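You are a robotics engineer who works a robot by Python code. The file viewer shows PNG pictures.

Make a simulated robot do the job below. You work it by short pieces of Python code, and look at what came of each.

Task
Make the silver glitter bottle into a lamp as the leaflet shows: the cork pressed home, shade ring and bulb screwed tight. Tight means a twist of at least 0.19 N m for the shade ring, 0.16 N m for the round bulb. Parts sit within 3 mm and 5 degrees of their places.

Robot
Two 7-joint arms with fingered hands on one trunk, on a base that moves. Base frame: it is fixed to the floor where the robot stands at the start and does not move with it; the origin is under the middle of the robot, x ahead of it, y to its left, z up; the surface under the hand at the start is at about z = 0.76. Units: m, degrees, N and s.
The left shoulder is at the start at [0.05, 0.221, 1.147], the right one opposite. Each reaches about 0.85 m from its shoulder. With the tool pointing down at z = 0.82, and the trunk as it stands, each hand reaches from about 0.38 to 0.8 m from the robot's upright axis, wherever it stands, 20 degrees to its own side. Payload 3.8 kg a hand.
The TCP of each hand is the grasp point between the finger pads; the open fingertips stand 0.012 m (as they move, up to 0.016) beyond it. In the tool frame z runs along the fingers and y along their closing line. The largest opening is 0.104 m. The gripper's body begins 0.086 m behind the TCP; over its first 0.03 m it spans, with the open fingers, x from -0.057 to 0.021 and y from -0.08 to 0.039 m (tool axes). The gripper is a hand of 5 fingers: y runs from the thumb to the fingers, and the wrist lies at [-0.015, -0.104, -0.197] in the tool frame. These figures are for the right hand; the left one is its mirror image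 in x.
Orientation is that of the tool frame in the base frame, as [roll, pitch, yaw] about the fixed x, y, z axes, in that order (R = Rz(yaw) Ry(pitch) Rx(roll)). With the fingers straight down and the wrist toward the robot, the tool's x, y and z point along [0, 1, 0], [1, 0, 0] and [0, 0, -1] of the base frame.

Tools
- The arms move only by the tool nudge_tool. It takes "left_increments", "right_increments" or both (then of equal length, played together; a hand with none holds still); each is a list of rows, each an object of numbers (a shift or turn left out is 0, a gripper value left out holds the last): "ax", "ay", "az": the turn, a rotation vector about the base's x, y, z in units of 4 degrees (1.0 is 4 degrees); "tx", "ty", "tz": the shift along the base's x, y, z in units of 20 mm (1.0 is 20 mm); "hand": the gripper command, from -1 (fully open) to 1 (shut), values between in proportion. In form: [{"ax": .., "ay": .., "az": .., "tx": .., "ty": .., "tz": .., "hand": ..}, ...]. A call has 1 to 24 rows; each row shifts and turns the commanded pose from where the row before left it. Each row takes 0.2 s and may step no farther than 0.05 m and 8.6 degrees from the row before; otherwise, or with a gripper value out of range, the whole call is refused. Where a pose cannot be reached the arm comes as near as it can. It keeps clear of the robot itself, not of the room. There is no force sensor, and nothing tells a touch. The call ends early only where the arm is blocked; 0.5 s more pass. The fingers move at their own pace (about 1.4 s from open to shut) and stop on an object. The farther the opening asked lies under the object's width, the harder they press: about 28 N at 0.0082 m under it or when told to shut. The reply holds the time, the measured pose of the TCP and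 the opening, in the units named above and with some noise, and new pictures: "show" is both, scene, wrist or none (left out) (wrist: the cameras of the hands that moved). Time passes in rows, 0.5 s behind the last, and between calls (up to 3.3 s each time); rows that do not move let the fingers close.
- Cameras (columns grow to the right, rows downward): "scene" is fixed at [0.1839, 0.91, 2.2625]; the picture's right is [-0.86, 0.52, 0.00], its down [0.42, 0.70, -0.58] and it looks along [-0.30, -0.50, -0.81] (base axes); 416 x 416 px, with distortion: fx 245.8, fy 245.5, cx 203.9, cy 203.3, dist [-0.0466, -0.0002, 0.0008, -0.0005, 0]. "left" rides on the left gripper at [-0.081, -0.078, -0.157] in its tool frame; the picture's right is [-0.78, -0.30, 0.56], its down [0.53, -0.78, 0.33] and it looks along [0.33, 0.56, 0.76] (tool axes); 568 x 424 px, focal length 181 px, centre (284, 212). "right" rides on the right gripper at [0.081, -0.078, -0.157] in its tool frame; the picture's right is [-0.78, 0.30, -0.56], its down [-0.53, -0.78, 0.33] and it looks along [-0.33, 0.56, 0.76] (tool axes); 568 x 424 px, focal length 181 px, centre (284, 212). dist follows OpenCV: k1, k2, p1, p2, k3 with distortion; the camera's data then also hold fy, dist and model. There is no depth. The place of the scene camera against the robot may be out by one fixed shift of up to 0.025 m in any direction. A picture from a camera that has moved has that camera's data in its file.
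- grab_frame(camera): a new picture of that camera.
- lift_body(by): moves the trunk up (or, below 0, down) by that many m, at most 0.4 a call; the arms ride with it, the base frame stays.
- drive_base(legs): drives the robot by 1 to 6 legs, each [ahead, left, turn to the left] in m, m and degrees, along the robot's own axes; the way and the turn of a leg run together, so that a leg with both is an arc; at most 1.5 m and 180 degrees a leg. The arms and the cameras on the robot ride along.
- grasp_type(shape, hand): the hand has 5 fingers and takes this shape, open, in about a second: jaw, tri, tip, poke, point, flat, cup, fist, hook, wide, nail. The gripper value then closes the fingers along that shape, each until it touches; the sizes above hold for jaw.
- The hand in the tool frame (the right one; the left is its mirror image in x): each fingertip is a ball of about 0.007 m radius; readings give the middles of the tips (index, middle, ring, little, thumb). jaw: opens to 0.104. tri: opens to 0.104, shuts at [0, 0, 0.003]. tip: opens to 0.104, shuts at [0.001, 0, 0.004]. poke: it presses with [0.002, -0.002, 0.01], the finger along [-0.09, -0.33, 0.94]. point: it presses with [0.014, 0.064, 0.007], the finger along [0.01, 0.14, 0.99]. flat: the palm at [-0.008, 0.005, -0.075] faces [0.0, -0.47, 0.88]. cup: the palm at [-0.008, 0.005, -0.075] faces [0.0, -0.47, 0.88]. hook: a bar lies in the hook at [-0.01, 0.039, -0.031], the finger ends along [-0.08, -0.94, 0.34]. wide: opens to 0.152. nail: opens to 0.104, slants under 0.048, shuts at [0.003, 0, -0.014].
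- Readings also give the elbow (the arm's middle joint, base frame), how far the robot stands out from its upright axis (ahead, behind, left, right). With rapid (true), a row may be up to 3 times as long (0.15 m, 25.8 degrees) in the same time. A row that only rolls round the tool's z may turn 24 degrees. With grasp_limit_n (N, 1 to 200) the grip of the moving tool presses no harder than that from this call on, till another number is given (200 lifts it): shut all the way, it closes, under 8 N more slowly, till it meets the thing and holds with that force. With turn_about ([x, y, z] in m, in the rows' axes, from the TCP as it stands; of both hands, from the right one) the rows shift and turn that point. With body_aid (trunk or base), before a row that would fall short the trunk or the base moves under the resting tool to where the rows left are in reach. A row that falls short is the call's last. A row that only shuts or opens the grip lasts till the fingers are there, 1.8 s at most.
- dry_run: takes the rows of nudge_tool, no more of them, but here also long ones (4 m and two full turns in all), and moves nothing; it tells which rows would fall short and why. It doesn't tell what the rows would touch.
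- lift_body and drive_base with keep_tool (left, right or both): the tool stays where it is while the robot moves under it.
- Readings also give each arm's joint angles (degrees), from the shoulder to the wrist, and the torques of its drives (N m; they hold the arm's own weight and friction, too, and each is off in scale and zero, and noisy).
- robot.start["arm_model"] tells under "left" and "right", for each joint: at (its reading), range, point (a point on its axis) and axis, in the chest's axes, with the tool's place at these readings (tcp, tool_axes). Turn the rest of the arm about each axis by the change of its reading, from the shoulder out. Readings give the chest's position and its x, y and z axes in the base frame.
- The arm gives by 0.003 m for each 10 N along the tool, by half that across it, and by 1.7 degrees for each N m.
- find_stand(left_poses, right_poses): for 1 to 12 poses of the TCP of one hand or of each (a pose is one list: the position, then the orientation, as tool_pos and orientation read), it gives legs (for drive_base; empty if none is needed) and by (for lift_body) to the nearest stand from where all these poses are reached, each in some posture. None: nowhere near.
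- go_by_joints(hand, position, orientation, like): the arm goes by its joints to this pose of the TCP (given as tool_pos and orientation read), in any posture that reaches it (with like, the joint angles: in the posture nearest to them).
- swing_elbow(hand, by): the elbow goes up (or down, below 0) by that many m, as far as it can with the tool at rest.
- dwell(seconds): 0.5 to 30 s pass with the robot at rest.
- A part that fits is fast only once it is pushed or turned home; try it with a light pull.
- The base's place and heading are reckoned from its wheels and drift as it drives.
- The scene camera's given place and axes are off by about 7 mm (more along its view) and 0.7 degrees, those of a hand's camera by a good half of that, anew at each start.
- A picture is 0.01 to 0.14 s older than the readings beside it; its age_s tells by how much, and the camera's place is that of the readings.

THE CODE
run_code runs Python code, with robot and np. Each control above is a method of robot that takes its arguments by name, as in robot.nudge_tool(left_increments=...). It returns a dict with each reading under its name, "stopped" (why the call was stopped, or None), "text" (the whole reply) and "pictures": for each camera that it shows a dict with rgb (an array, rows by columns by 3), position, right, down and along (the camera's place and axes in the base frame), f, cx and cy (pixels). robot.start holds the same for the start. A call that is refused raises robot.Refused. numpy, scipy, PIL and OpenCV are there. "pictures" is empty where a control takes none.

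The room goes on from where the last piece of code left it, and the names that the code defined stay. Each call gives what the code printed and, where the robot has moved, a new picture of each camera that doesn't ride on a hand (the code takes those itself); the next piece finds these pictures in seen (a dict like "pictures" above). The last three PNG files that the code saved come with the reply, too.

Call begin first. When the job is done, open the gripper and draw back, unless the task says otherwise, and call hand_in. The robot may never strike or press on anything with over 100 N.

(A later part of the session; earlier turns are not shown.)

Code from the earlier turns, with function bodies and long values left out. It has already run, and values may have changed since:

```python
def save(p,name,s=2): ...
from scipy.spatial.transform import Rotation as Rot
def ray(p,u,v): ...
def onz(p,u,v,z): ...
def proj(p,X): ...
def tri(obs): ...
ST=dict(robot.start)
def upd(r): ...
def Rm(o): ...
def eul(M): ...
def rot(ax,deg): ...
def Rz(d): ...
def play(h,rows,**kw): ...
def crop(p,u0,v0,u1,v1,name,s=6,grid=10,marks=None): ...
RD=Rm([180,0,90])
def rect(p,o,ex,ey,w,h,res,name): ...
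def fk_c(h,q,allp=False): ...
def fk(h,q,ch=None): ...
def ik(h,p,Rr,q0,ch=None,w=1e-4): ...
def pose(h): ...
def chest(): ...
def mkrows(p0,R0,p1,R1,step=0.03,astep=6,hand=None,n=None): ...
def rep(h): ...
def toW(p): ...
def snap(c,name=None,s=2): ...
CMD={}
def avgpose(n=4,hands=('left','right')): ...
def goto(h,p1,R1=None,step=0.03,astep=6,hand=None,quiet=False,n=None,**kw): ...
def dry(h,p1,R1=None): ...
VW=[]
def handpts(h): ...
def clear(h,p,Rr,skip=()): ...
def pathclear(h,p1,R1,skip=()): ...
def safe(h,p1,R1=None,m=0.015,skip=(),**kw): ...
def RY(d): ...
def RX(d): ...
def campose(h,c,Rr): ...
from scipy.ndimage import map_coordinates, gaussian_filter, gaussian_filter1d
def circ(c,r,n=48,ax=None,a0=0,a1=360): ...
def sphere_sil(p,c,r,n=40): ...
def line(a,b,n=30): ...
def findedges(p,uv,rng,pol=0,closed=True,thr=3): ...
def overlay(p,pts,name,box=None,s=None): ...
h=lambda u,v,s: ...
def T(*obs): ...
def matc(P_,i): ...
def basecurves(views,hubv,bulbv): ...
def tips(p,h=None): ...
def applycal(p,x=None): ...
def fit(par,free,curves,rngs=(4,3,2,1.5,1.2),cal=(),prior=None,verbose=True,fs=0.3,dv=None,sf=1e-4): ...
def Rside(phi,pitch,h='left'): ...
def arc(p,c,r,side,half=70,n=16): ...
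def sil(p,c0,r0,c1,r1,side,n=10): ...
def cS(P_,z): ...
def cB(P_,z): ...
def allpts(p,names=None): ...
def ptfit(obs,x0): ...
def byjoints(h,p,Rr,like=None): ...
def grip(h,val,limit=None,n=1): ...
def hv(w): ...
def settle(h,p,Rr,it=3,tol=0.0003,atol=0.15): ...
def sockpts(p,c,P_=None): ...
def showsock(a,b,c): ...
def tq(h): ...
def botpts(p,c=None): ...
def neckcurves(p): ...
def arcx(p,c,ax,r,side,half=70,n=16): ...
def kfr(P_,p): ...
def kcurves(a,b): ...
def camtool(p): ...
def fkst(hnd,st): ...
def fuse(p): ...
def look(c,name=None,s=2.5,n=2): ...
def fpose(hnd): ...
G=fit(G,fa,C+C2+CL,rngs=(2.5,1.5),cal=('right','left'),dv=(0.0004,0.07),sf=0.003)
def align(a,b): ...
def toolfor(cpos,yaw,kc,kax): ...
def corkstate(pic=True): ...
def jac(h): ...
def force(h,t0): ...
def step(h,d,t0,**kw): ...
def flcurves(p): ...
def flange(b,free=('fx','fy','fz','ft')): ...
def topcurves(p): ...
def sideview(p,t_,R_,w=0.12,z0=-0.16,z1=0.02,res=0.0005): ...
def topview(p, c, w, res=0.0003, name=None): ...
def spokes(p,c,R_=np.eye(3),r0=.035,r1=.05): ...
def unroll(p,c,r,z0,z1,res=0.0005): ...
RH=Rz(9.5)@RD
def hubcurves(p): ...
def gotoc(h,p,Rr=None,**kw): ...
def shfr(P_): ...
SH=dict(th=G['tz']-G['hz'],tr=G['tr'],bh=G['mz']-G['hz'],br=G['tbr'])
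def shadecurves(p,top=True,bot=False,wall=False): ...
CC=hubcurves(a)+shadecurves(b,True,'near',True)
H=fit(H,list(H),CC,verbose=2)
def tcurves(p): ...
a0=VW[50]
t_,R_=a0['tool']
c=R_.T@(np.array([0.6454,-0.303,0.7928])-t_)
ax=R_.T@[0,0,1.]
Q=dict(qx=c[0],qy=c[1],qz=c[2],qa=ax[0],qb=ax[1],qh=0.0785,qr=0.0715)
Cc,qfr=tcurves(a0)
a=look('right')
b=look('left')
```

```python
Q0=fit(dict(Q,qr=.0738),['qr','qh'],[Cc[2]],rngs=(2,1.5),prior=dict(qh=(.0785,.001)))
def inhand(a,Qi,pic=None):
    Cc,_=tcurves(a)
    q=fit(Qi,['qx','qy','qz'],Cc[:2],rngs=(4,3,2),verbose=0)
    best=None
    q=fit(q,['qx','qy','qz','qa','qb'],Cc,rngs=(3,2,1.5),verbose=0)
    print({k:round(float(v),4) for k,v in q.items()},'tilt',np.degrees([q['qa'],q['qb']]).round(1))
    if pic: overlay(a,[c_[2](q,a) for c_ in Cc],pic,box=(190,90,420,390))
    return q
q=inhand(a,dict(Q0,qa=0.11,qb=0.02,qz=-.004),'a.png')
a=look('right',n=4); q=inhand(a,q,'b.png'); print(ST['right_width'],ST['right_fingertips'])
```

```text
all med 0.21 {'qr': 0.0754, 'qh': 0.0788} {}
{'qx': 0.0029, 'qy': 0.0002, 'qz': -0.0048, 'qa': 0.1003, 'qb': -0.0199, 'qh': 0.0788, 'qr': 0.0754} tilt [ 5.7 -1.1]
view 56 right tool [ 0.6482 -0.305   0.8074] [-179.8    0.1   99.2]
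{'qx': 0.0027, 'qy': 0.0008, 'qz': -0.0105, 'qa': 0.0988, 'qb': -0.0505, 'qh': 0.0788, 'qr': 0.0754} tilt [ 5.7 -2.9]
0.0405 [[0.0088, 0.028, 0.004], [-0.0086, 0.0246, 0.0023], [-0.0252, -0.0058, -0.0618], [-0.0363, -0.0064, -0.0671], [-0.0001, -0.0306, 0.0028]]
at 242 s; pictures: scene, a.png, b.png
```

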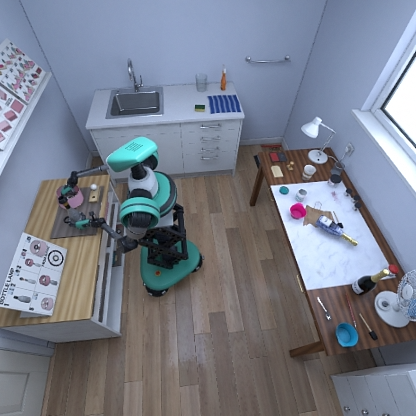

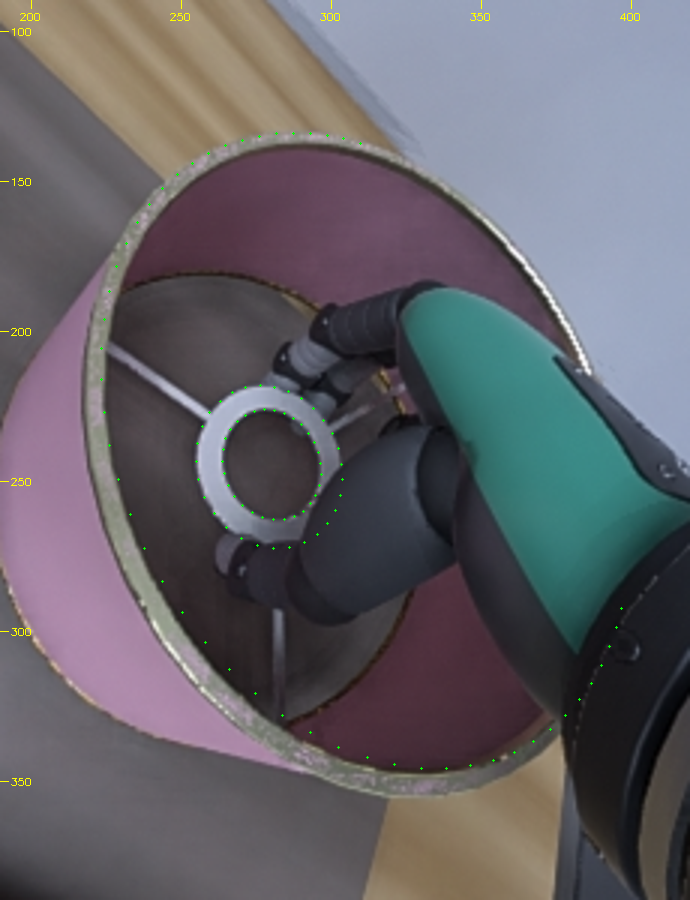

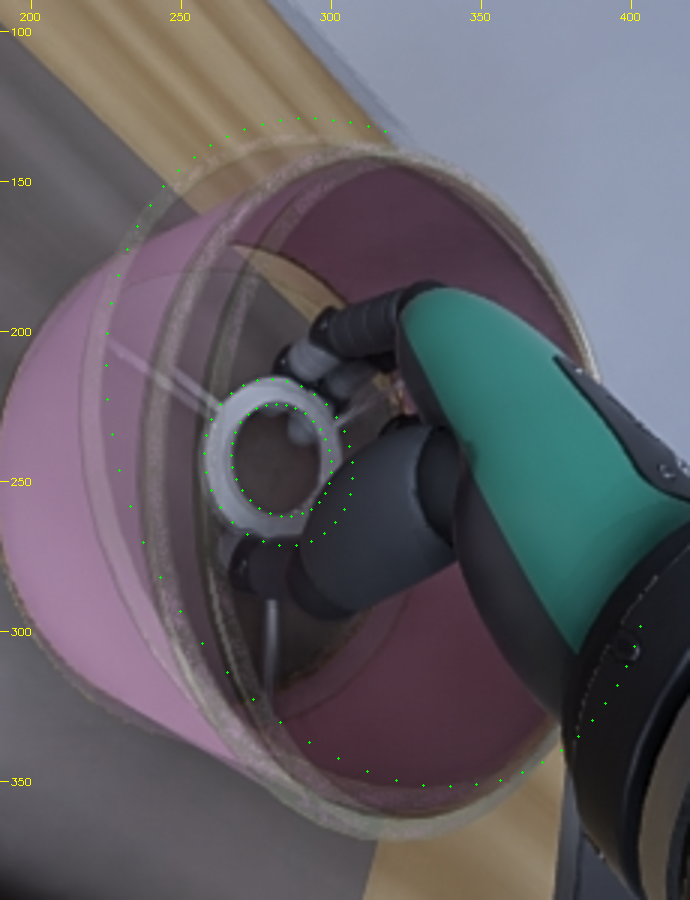

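```python
a=snap('right',False); crop(a,170,90,420,390,'a.png',s=3); print(ST['right_width'],ST['right_fingertips'])
w0=ST['right_width']
rows=mkrows(*CMD['right'],CMD['right'][0]+[0,0,-0.016],CMD['right'][1],n=4)
rows[0]['hand']=float(hv(w0+0.005))
play('right',rows); CMD['right']=(CMD['right'][0]+[0,0,-0.016],CMD['right'][1]); rep('right')
a=snap('right',False); crop(a,170,90,420,390,'b.png',s=3); print(ST['right_width'],ST['right_fingertips'])
b=snap('left',False); crop(b,290,200,480,380,'c.png',s=5)
```

```text
0.0405 [[0.0088, 0.028, 0.004], [-0.0086, 0.0246, 0.0023], [-0.0252, -0.0058, -0.0618], [-0.0363, -0.0064, -0.0671], [-0.0001, -0.0306, 0.0028]]
right W pos [ 0.646  -0.3025  0.7915] ori [-179.8    0.1   99.2] w 0.0455 q [47.2, 28.2, -40.0, 46.0, 50.1, -41.4, -6.2] elb [ 0.228 -0.34   1.077] t 243.4
0.0455 [[0.0084, 0.0308, 0.0039], [-0.0097, 0.0272, 0.003], [-0.0252, -0.0058, -0.0618], [-0.0363, -0.0064, -0.0671], [-0.0006, -0.0321, 0.0027]]
at 243 s; pictures: scene, a.png, b.png, c.png
```

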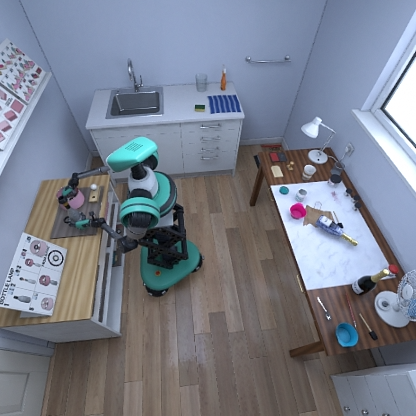

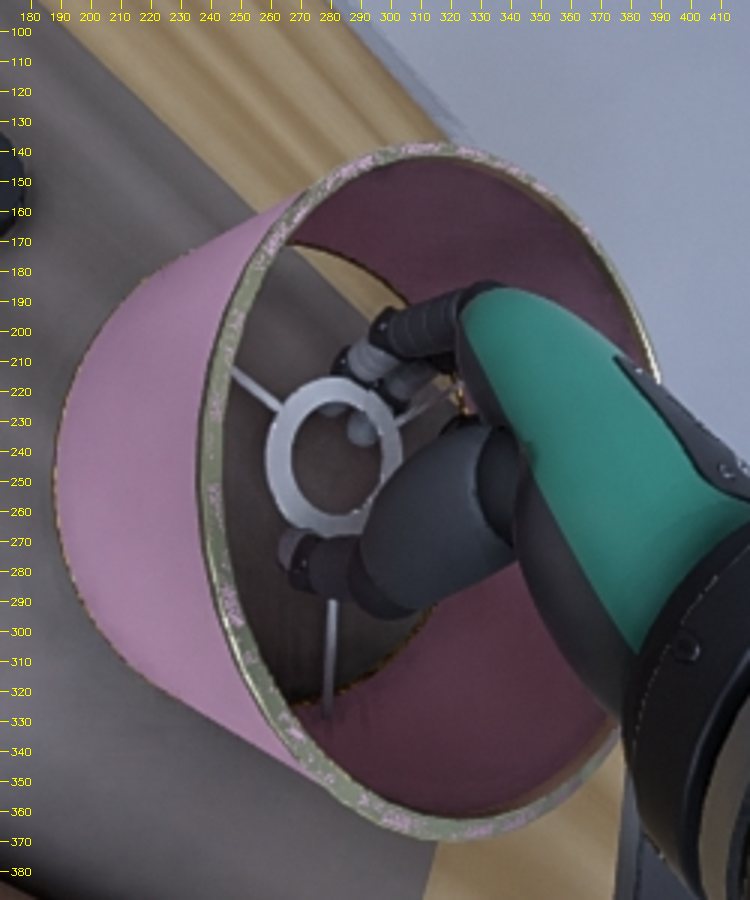

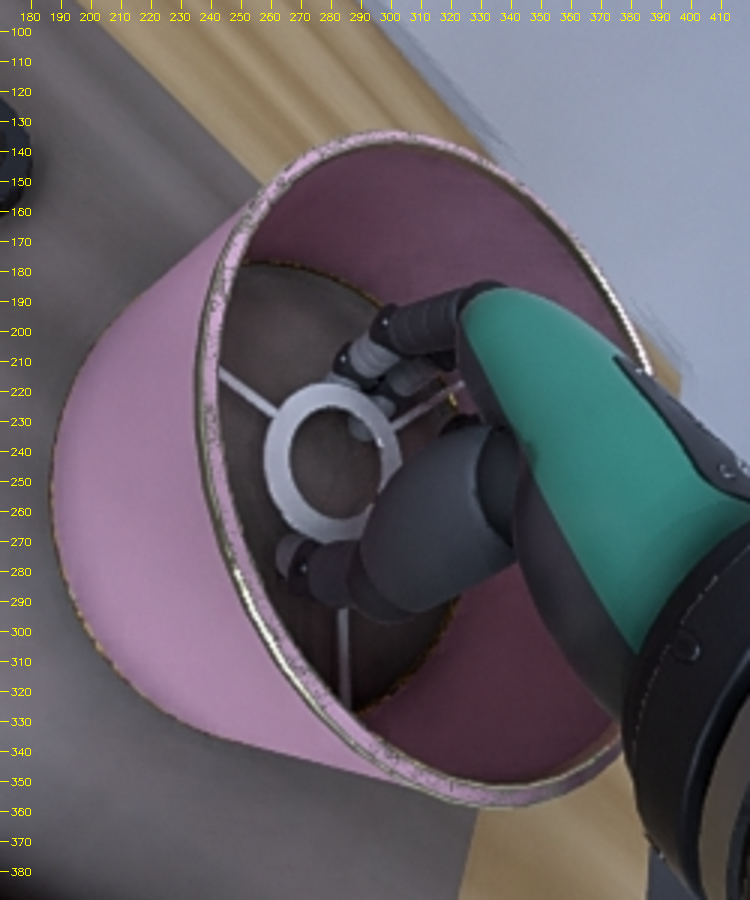

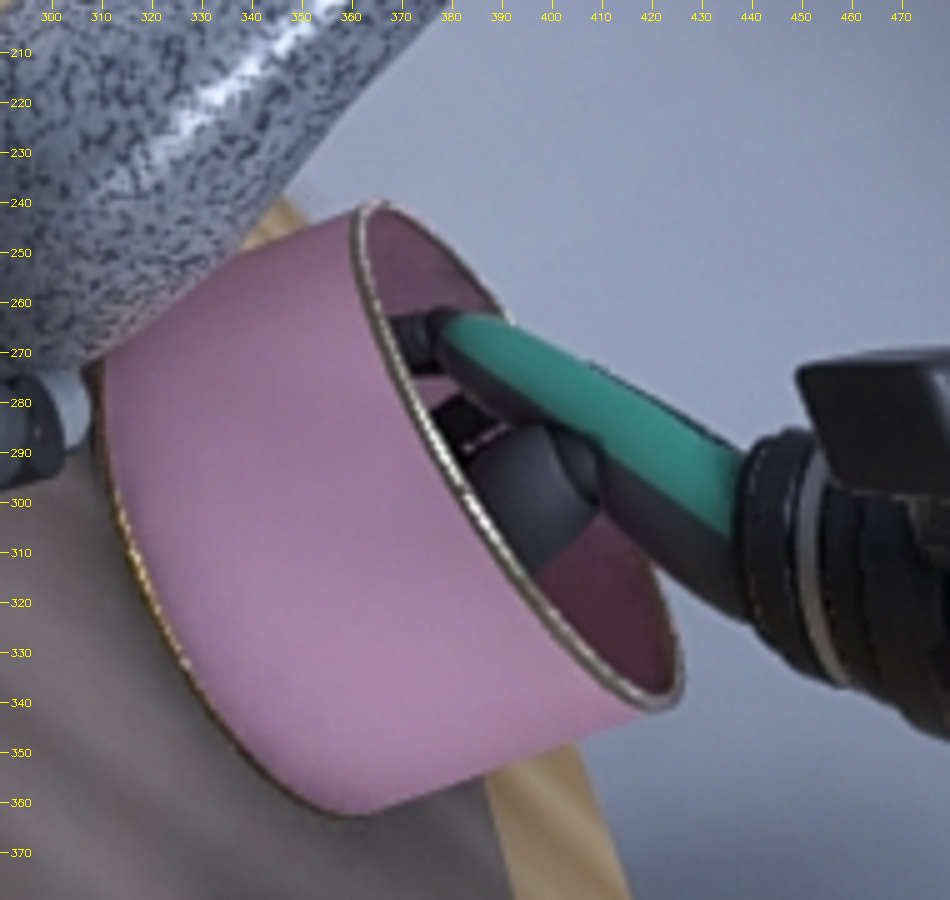

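```python
for w in (0.052,0.058,0.066): grip('right',hv(w),limit=200)
a=look('right'); H=fit(dict(H,hx=.646,hy=-.303,hz=.7928,ha=0,hb=0),['hx','hy','hz'],hubcurves(a),prior=dict(hz=(G['hz'],0.0005)))
overlay(a,[c_[2](H,a) for c_ in hubcurves(a)],'a.png',box=(190,110,400,370))
gotoc('right',[H['hx'],H['hy'],0.812],RH,step=0.005)
gotoc('right',[H['hx']-0.003,H['hy'],0.825],RH,step=0.005)
goto('right',CMD['right'][0]+[0,0,0.09],RH,step=0.015)
goto('right',[0.67,-0.32,0.92],RH)
a=look('right'); b=look('left'); H=fit(H,['hx','hy','hz'],hubcurves(a),prior=dict(hz=(G['hz'],0.0005)))
print(spokes(a,[H['hx'],H['hy'],H['hz']-.001]))
overlay(a,[c_[2](H,a) for c_ in hubcurves(a)],'b.png',box=(130,160,340,370))
```

```text
right w 0.0524 tips [[0.0095, 0.0342, 0.0039], [-0.0073, 0.0298, 0.0031], [-0.0252, -0.0058, -0.0618], [-0.0363, -0.0064, -0.0671], [-0.0006, -0.035, 0.0029]]
right w 0.0595 tips [[0.0088, 0.0363, 0.0035], [-0.0082, 0.0363, 0.0042], [-0.0244, -0.0057, -0.0584], [-0.0363, -0.0077, -0.0628], [0.0009, -0.0373, 0.0025]]
right w 0.0671 tips [[0.0085, 0.0399, 0.0034], [-0.0079, 0.0408, 0.004], [-0.0245, -0.0064, -0.0556], [-0.0362, -0.0092, -0.062], [-0.0016, -0.0413, 0.0026]]
view 57 right tool [ 0.6459 -0.3026  0.7918] [-179.8    0.1   99.2]
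all med 0.127 {'hx': 0.6453, 'hy': -0.2997, 'hz': 0.7929} {}
right W pos [ 0.6457 -0.3007  0.8123] ori [-179.9    0.2   99.2] w 0.067 q [46.7, 30.2, -39.9, 51.6, 48.4, -44.5, -2.5] elb [ 0.224 -0.353  1.08 ] t 248.1
right W pos [ 0.6426 -0.2996  0.8245] ori [-179.8    0.2   99.2] w 0.067 q [45.9, 32.0, -39.5, 55.7, 47.7, -46.6, -0.5] elb [ 0.218 -0.36   1.081] t 249.2
right W pos [ 0.6414 -0.3004  0.9147] ori [-179.8    0.1   99.2] w 0.067 q [49.8, 38.4, -39.3, 68.5, 49.1, -58.0, 5.5] elb [ 0.219 -0.385  1.102] t 250.9
right W pos [ 0.6702 -0.3182  0.9207] ori [-179.8    0.    99.2] w 0.067 q [55.8, 34.1, -39.0, 56.0, 51.5, -56.7, -2.5] elb [ 0.243 -0.367  1.117] t 251.8
view 58 right tool [ 0.6694 -0.3191  0.9206] [-179.85    0.1    99.2 ]
view 59 left tool [ 0.5605 -0.1036  0.8538] [179.9  80.  128.1]
all med 0.09 {'hx': 0.6449, 'hy': -0.3004, 'hz': 0.7927} {}
94.5
at 254 s; pictures: scene, a.png, b.png
```

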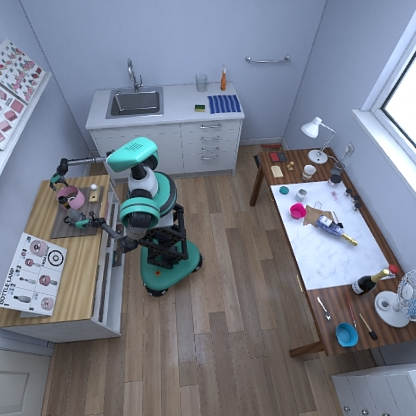

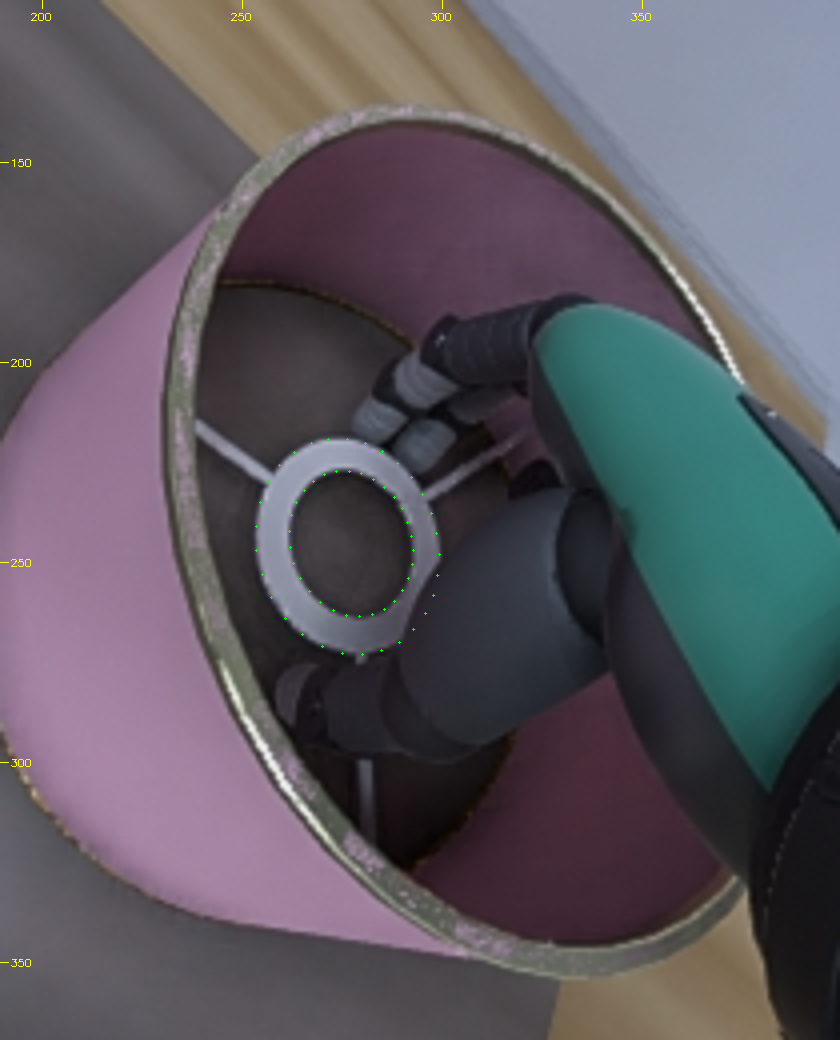

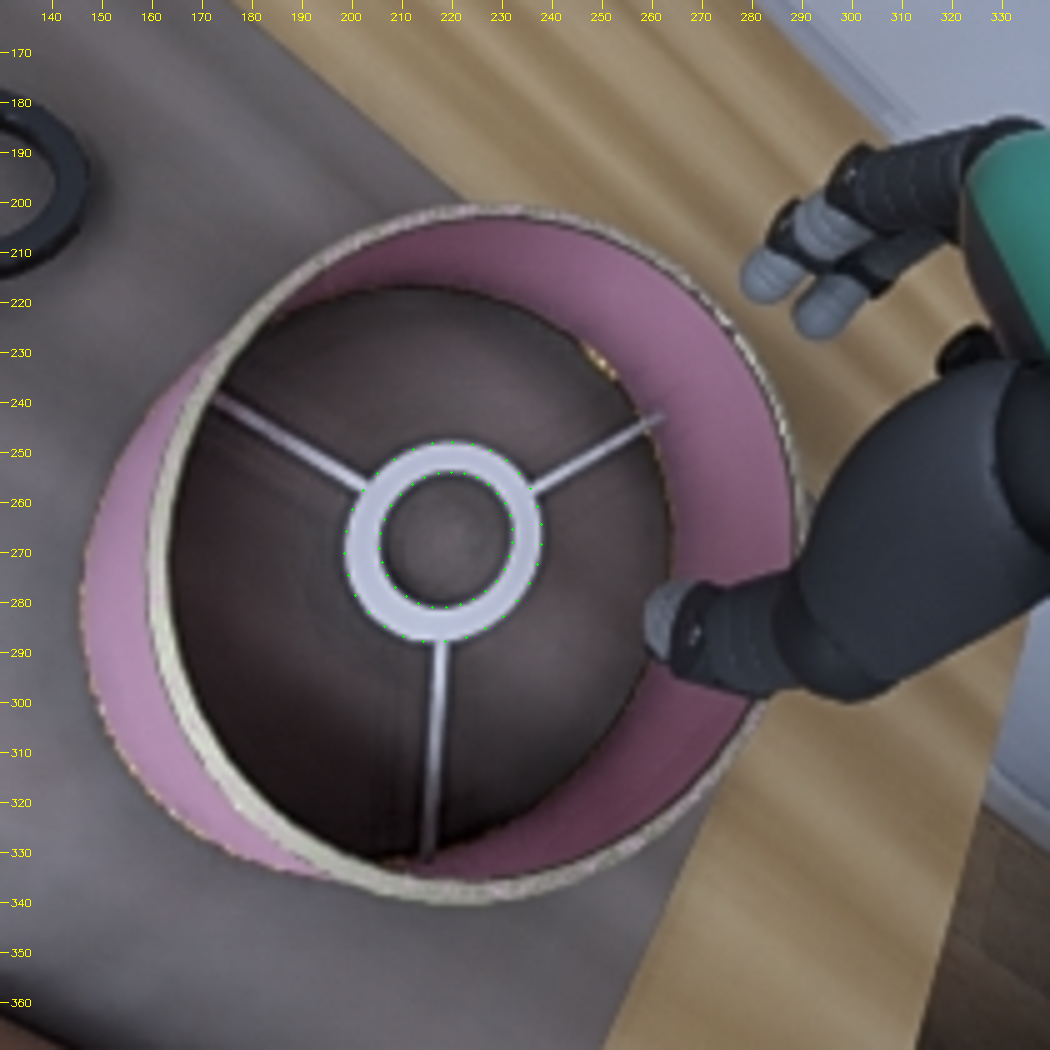

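```python
HB=np.array([0.645,-0.3002,0.7927])
def rimprof(p,z):
    rs=np.arange(0.066,0.084,0.0004); an=np.radians(np.arange(100,230,2.)); A,Rr=np.meshgrid(an,rs)
    X=np.stack([HB[0]+Rr*np.cos(A),HB[1]+Rr*np.sin(A),0*A+z],-1); uv=proj(p,X.reshape(-1,3))
    v=map_coordinates(p['rgb'][...,1].astype(float),[uv[:,1],uv[:,0]],order=1).reshape(A.shape).mean(1); print(list(zip(rs.round(4)[::2].tolist(),v.round()[::2].tolist())))
rimprof(a,0.8705)
def wallpose(c,psi,depth=0.022):
    u=np.array([np.cos(np.radians(psi)),np.sin(np.radians(psi)),0]); r=0.0748+0.125*depth
    Rr=Rz(psi)@RY(-7.1)@RD; pt=np.array(c)+u*r+[0,0,0.0785-depth]
    return pt-0.0035*Rr[:,2],Rr
for psi in (-10,10):
    p1,R1=wallpose(HB,psi); print(psi,p1,R1[:,2]); dry('right',p1,R1)
for psi in (-24.5,-44.5,75.5):
  for z in (1.04,1.10):
    p1,R1=wallpose([0.56,-0.105,z],psi); q,e,an=ik('right',p1,R1,np.array(ST['right_joint angles'])); print(psi,z,q.round(),round(e,4),round(an,1))
```

```text
[(0.066, 34.0), (0.0668, 34.0), (0.0676, 33.0), (0.0684, 33.0), (0.0692, 33.0), (0.07, 34.0), (0.0708, 34.0), (0.0716, 34.0), (0.0724, 34.0), (0.0732, 34.0), (0.074, 38.0), (0.0748, 75.0), (0.0756, 141.0), (0.0764, 171.0), (0.0772, 171.0), (0.078, 156.0), (0.0788, 137.0), (0.0796, 122.0), (0.0804, 115.0), (0.0812, 113.0), (0.082, 112.0), (0.0828, 110.0), (0.0836, 108.0)]
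-10 [ 0.7209 -0.3136  0.8527] [ 0.1217 -0.0215 -0.9923]
every row is in reach
10 [ 0.7209 -0.2868  0.8527] [ 0.1217  0.0215 -0.9923]
every row is in reach
-24.5 1.04 [ 66.  20. -46.  85.  16. -98.  58.] 0.0 0.0
-24.5 1.1 [  73.   18.  -44.   82.   18. -103.   55.] 0.0 0.0
-44.5 1.04 [  70.   19.  -51.   82.   13. -110.   74.] 0.0 0.0
-44.5 1.1 [  77.   18.  -50.   79.   17. -114.   71.] 0.0 0.0
75.5 1.04 [ 67.  18. -38.  70.  78. -83. -39.] 0.0 0.0
75.5 1.1 [ 74.  16. -37.  68.  79. -88. -37.] 0.0 0.0
at 254 s; pictures: scene
```

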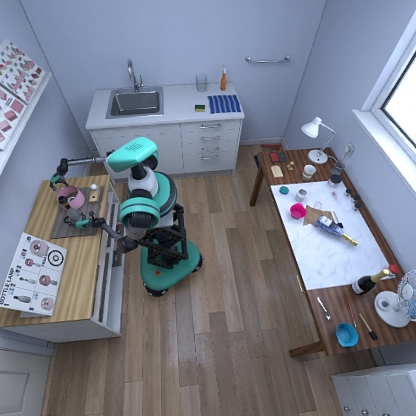

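```python
def wallpose(c,psi,depth=0.022):
    u=np.array([np.cos(np.radians(psi)),np.sin(np.radians(psi)),0]); r=0.0762+0.11*depth
    Rr=Rz(psi)@RY(-6.3)@RD; pt=np.array(c)+u*r+[0,0,0.0785-depth]
    return pt-0.0035*Rr[:,2],Rr
p1,R1=wallpose(HB,10)
grip('right',hv(0.036))
goto('right',p1-0.05*R1[:,2],R1)
gotoc('right',p1-0.015*R1[:,2],R1,step=0.008)
gotoc('right',p1,R1,step=0.005)
grip('right',hv(0.014))
a=look('right'); H=fit(H,['hx','hy','hz'],hubcurves(a),prior=dict(hz=(G['hz'],0.0005)))
overlay(a,[c_[2](H,a) for c_ in hubcurves(a)],'a.png',box=(130,160,400,424))
crop(a,240,190,330,290,'b.png',s=9); print(fpose('right')[0]-p1); TE=tq('right'); print(TE)
```

```text
right w 0.0349 tips [[0.0092, 0.0246, 0.0039], [-0.0092, 0.025, 0.0034], [-0.0246, -0.0074, -0.0555], [-0.037, -0.0082, -0.0615], [-0.0001, -0.0258, 0.0027]]
right W pos [ 0.7166 -0.2862  0.9038] ori [173.8   0.2  99.7] w 0.0356 q [60.1, 24.3, -39.2, 40.6, 50.2, -44.8, -8.2] elb [ 0.266 -0.323  1.123] t 256.1
right W pos [ 0.7198 -0.2877  0.8672] ori [173.7   0.3  99.7] w 0.0356 q [62.2, 18.9, -37.8, 27.1, 53.5, -38.4, -17.1] elb [ 0.279 -0.297  1.126] t 257.6
right W pos [ 0.7219 -0.2853  0.8514] ori [173.7   0.3  99.7] w 0.0356 q [67.1, 13.5, -37.0, 12.0, 59.6, -33.5, -28.0] elb [ 0.293 -0.269  1.149] t 258.7
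right w 0.0105 tips [[0.0083, 0.0098, 0.0029], [-0.0089, 0.01, 0.0025], [-0.0249, -0.0066, -0.0625], [-0.0359, -0.0065, -0.0682], [0.0006, -0.0072, 0.001]]
view 60 right tool [ 0.7213 -0.2854  0.8539] [173.7    0.35  99.6 ]
all med 0.18 {'hx': 0.6464, 'hy': -0.2963, 'hz': 0.7927} {}
[-0.0005  0.0002  0.0002]
[25.46  2.41  1.63  6.36  0.18  0.61 -0.16]
at 262 s; pictures: scene, a.png, b.png
```

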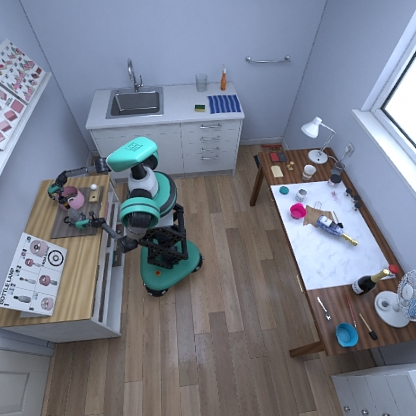

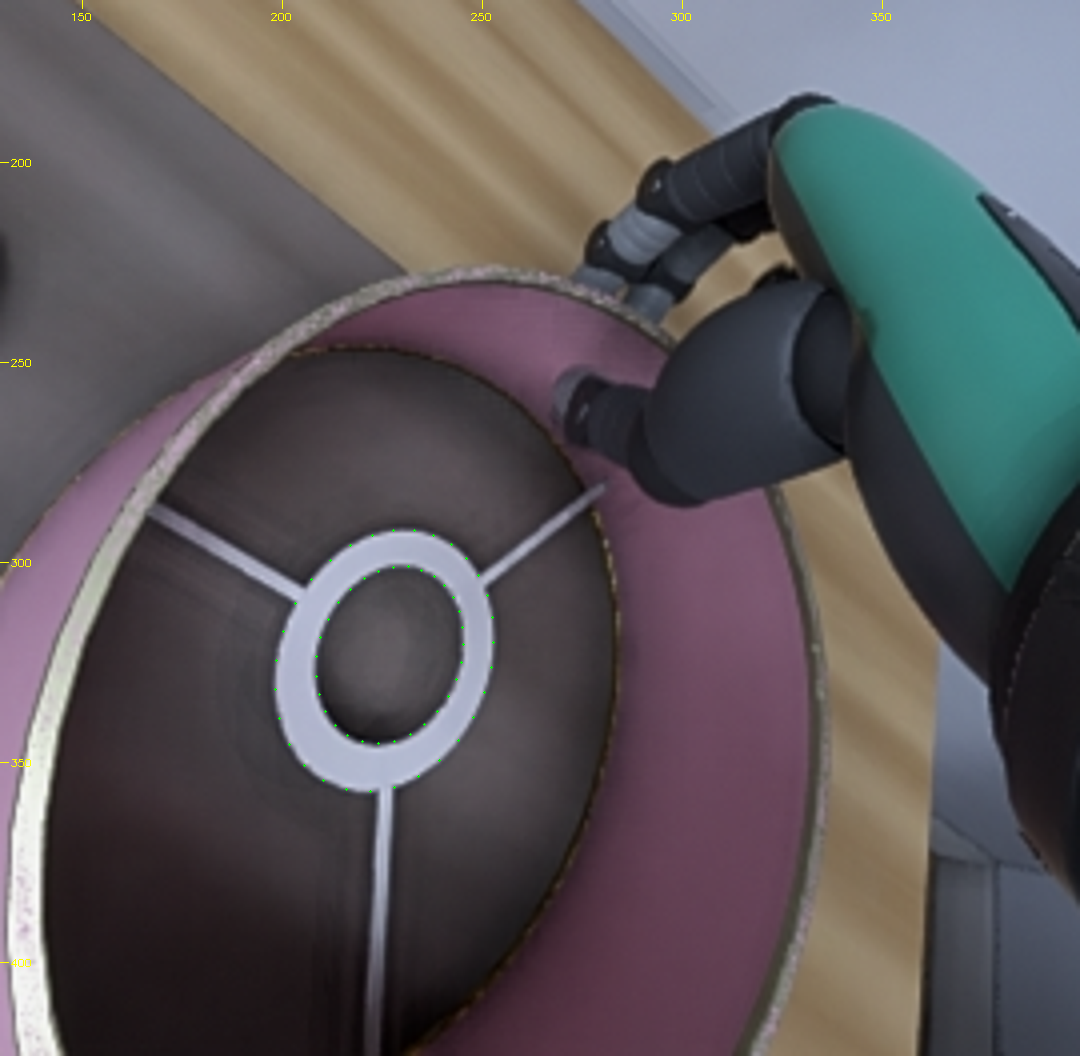

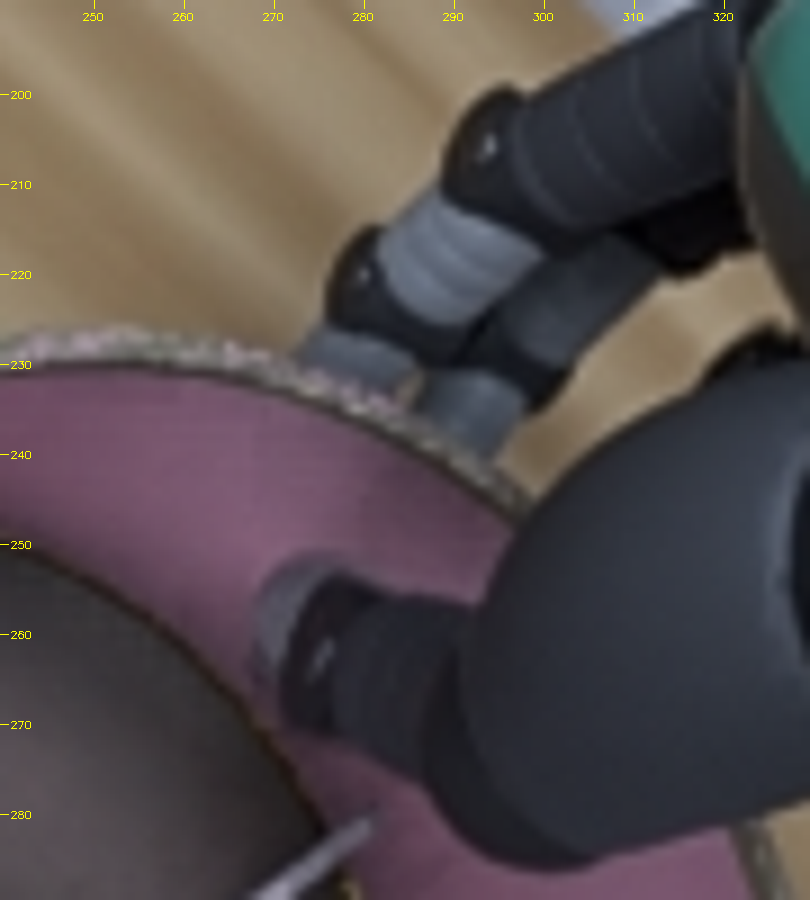

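```python
grip('right',1,limit=22,n=3)
a=look('right')
def hubtool(a,Qi,pic=None,tilt=True):
    Cc,fr=tcurves(a)
    def f(P_,p): c,ax=fr(P_,p); return arcx(p,c+ax*0.0778,ax,0.075,'near',100,50)
    def f2(P_,p): c,ax=fr(P_,p); return arcx(p,c+ax*P_['bh'],ax,P_['br'],'far',80,40)
    Cc=Cc[:2]+[('rimin',a,f,1,False),('bot',a,f2,0,False)]
    q=fit(Qi,['qx','qy','qz'],Cc[:2],rngs=(8,5,3,2),verbose=0,prior=dict(qz=(Qi['qz'],.003)))
    if tilt: q=fit(q,['qx','qy','qz','qa','qb'],Cc[:2]+Cc[3:],rngs=(5,3,2,1.5),verbose=0)
    c,ax=fr(q,a)
    print({k:round(float(v),4) for k,v in q.items() if k[0]=='q'},'hub',c,'world tilt',np.degrees(ax[:2]).round(2),'w',ST['right_width'])
    if pic: overlay(a,[c_[2](q,a) for c_ in Cc],pic,box=(100,190,380,424))
    return q,Cc
t_,R_=a['tool']; c=R_.T@(np.array([H['hx'],H['hy'],H['hz']])-t_); ax=R_.T@[0,0,1.]
Q=dict(qx=c[0],qy=c[1],qz=c[2],qa=-ax[0]/ax[2],qb=-ax[1]/ax[2],qh=.0788,qr=.0754,bh=-0.0195,br=0.0855)
Q,Cc=hubtool(a,Q,tilt=False)
Q=fit(Q,['br'],Cc[3:],rngs=(3,2,1.5))
Q,Cc=hubtool(a,Q,'a.png')
goto('right',CMD['right'][0]+[-0.003,0,0.02],step=0.004)
a=look('right',n=1); Q1,_=hubtool(a,Q,'b.png')
a=look('right',n=3); Q1,_=hubtool(a,Q1); print(ST['right_fingertips'],tq('right'))
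b=look('left'); crop(b,290,180,480,380,'c.png',s=5)
```

```text
right w 0.0 tips [[0.0108, 0.0046, 0.0043], [-0.0117, 0.0052, 0.0021], [-0.0245, -0.0072, -0.0627], [-0.0356, -0.0079, -0.0681], [0.001, -0.005, 0.0025]]
view 61 right tool [ 0.7229 -0.2864  0.8514] [173.65   0.35  99.6 ]
{'qx': 0.0089, 'qy': -0.0835, 'qz': 0.0508, 'qa': -0.0049, 'qb': 0.1105, 'qh': 0.0788, 'qr': 0.0754} hub [ 0.6451 -0.2911  0.7917] world tilt [ 0. -0.] w 0.0
all med 0.314 {'br': 0.0882} {}
{'qx': 0.0087, 'qy': -0.0835, 'qz': 0.052, 'qa': 0.0635, 'qb': 0.1065, 'qh': 0.0788, 'qr': 0.0754} hub [ 0.6452 -0.2914  0.7906] world tilt [-0.87  3.8 ] w 0.0
right W pos [ 0.7196 -0.287   0.8715] ori [173.7   0.3  99.6] w 0.0 q [61.5, 20.9, -41.3, 30.8, 54.7, -38.9, -13.8] elb [ 0.275 -0.307  1.128] t 265.8
view 62 right tool [ 0.7196 -0.2872  0.8722] [173.7   0.3  99.6]
{'qx': 0.0029, 'qy': -0.0794, 'qz': 0.0573, 'qa': -0.0153, 'qb': 0.0192, 'qh': 0.0788, 'qr': 0.0754} hub [ 0.6477 -0.2973  0.8063] world tilt [-5.04 -1.49] w 0.0
view 63 right tool [ 0.7195 -0.2872  0.8722] [173.7    0.3   99.63]
{'qx': 0.0047, 'qy': -0.078, 'qz': 0.0598, 'qa': 0.0182, 'qb': -0.0094, 'qh': 0.0788, 'qr': 0.0754} hub [ 0.649  -0.2951  0.804 ] world tilt [-6.97  0.14] w 0.0005
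[[0.0064, 0.0071, 0.0038], [-0.011, 0.0042, 0.0028], [-0.0253, -0.0051, -0.0659], [-0.0369, -0.006, -0.0707], [-0.0002, -0.0067, 0.0032]] [25.07  3.52  3.84  6.33  0.1   0.71 -0.15]
view 64 left tool [ 0.5606 -0.1036  0.8538] [179.9  80.  128.1]
at 269 s; pictures: scene, a.png, b.png, c.png
```

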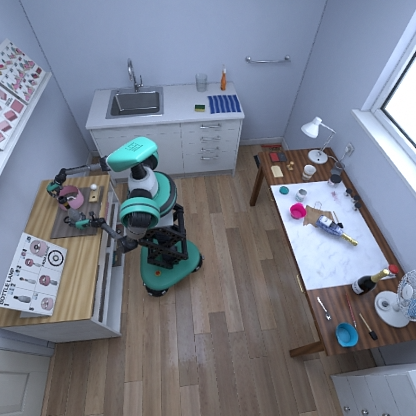

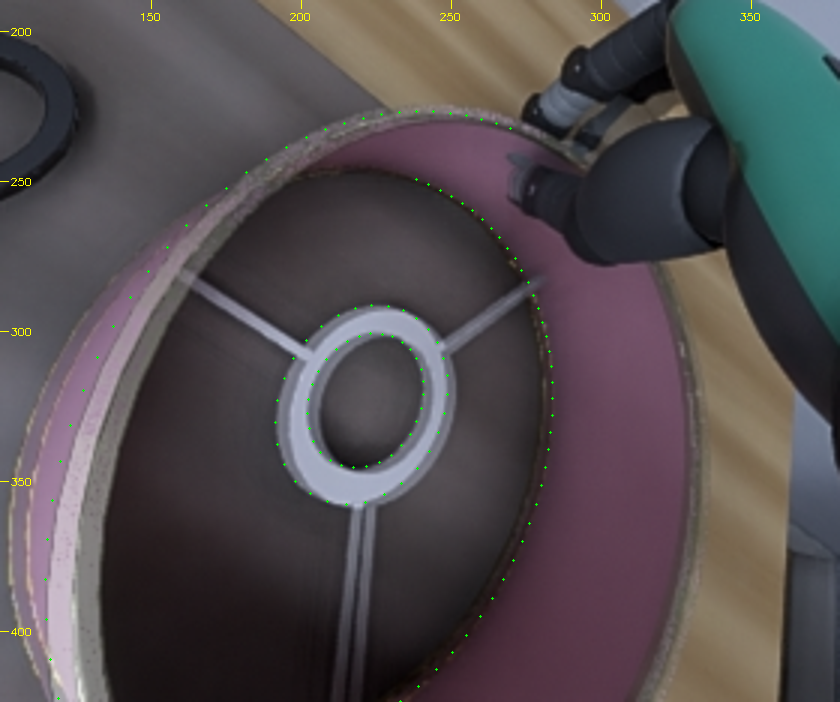

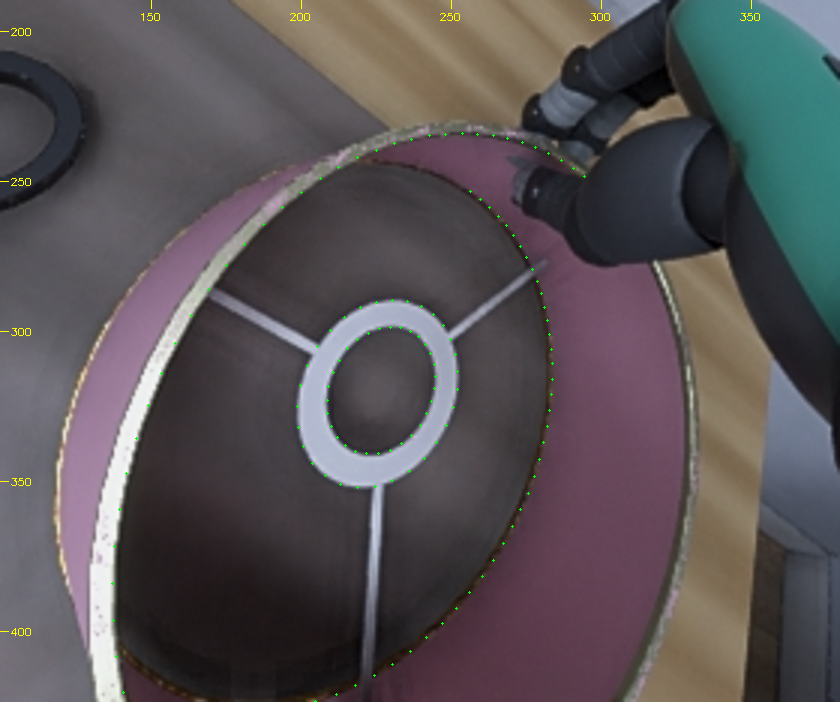

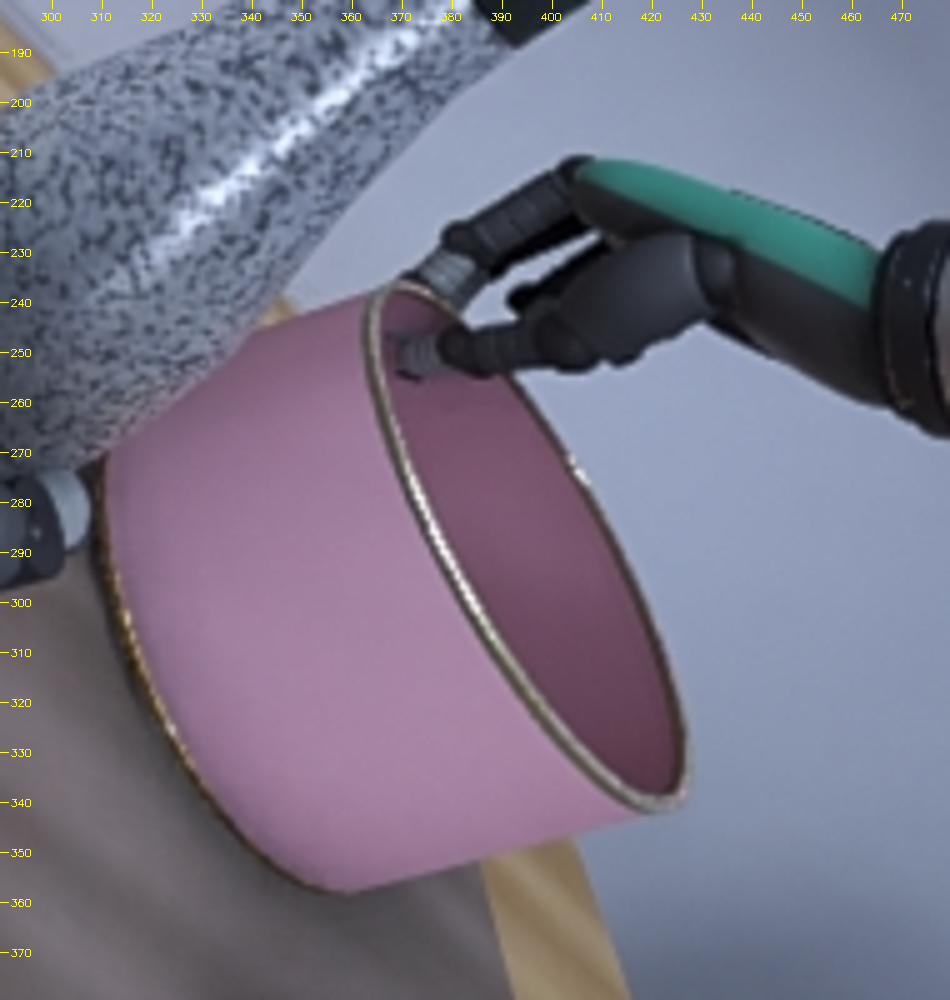

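```python
import io,contextlib
def qlook(c,n=1):
    with contextlib.redirect_stdout(io.StringIO()): return look(c,n=n)
for i in range(3):
    a=qlook('right'); Q1,_=hubtool(a,Q1); print(np.array(ST['right_fingertips'])[[0,1,4]].tolist())
R1=Rz(10)@RY(-13)@RD
goto('right',CMD['right'][0]+[0,0,0.002],R1,astep=1.5)
for i in range(5):
    a=qlook('right'); Q1,_=hubtool(a,Q1,'a.png'); print(np.array(ST['right_fingertips'])[[0,1,4]].tolist())
b=qlook('left'); crop(b,290,180,480,380,'c.png',s=5)
```

```text
{'qx': 0.0002, 'qy': -0.0776, 'qz': 0.0602, 'qa': -0.0169, 'qb': -0.0254, 'qh': 0.0788, 'qr': 0.0754} hub [ 0.6502 -0.2996  0.8035] world tilt [-7.53 -2.  ] w 0.0
[[0.0097, 0.0043, 0.003], [-0.0119, 0.0056, 0.0037], [-0.0007, -0.0075, 0.0029]]
{'qx': 0.0003, 'qy': -0.0776, 'qz': 0.0599, 'qa': -0.0192, 'qb': -0.0225, 'qh': 0.0788, 'qr': 0.0754} hub [ 0.6502 -0.2994  0.8039] world tilt [-7.34 -2.1 ] w 0.0
[[0.0097, 0.0043, 0.003], [-0.0119, 0.0056, 0.0037], [-0.0007, -0.0075, 0.0029]]
{'qx': 0.0003, 'qy': -0.0776, 'qz': 0.0599, 'qa': -0.018, 'qb': -0.0225, 'qh': 0.0788, 'qr': 0.0754} hub [ 0.6502 -0.2994  0.8039] world tilt [-7.36 -2.03] w 0.0
[[0.0097, 0.0043, 0.003], [-0.0119, 0.0056, 0.0037], [-0.0007, -0.0075, 0.0029]]
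right W pos [ 0.7213 -0.2867  0.874 ] ori [167.1   0.2  99.6] w 0.0 q [55.0, 25.5, -40.2, 42.0, 52.9, -33.5, -9.4] elb [ 0.254 -0.329  1.104] t 271.6
{'qx': -0.0022, 'qy': -0.0829, 'qz': 0.0525, 'qa': 0.0137, 'qb': 0.0751, 'qh': 0.0788, 'qr': 0.0754} hub [ 0.6531 -0.3005  0.8043] world tilt [-8.62 -0.52] w 0.0
[[0.0064, 0.0041, 0.0043], [-0.0119, 0.0056, 0.0037], [-0.0021, -0.0064, 0.0035]]
{'qx': -0.0023, 'qy': -0.0829, 'qz': 0.0527, 'qa': 0.0144, 'qb': 0.0718, 'qh': 0.0788, 'qr': 0.0754} hub [ 0.6532 -0.3006  0.8041] world tilt [-8.8  -0.51] w 0.0
[[0.0064, 0.0041, 0.0043], [-0.0119, 0.0056, 0.0037], [-0.0021, -0.0064, 0.0035]]
{'qx': -0.0029, 'qy': -0.0828, 'qz': 0.0521, 'qa': 0.0149, 'qb': 0.0779, 'qh': 0.0788, 'qr': 0.0754} hub [ 0.6533 -0.3012  0.8047] world tilt [-8.47 -0.43] w 0.0007
[[0.0032, 0.0054, 0.0037], [-0.0124, 0.0056, 0.0031], [-0.0034, -0.0052, 0.0023]]
{'qx': -0.0029, 'qy': -0.0827, 'qz': 0.0521, 'qa': 0.0144, 'qb': 0.0805, 'qh': 0.0788, 'qr': 0.0754} hub [ 0.6533 -0.3012  0.8047] world tilt [-8.33 -0.43] w 0.0008
[[0.0032, 0.0054, 0.0037], [-0.0124, 0.0056, 0.0031], [-0.0034, -0.0052, 0.0023]]
{'qx': -0.0029, 'qy': -0.0828, 'qz': 0.0522, 'qa': 0.0138, 'qb': 0.0791, 'qh': 0.0788, 'qr': 0.0754} hub [ 0.6533 -0.3012  0.8046] world tilt [-8.39 -0.47] w 0.0008
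[[0.0032, 0.0054, 0.0037], [-0.0124, 0.0056, 0.0031], [-0.0034, -0.0052, 0.0023]]
at 275 s; pictures: scene, a.png, c.png
```

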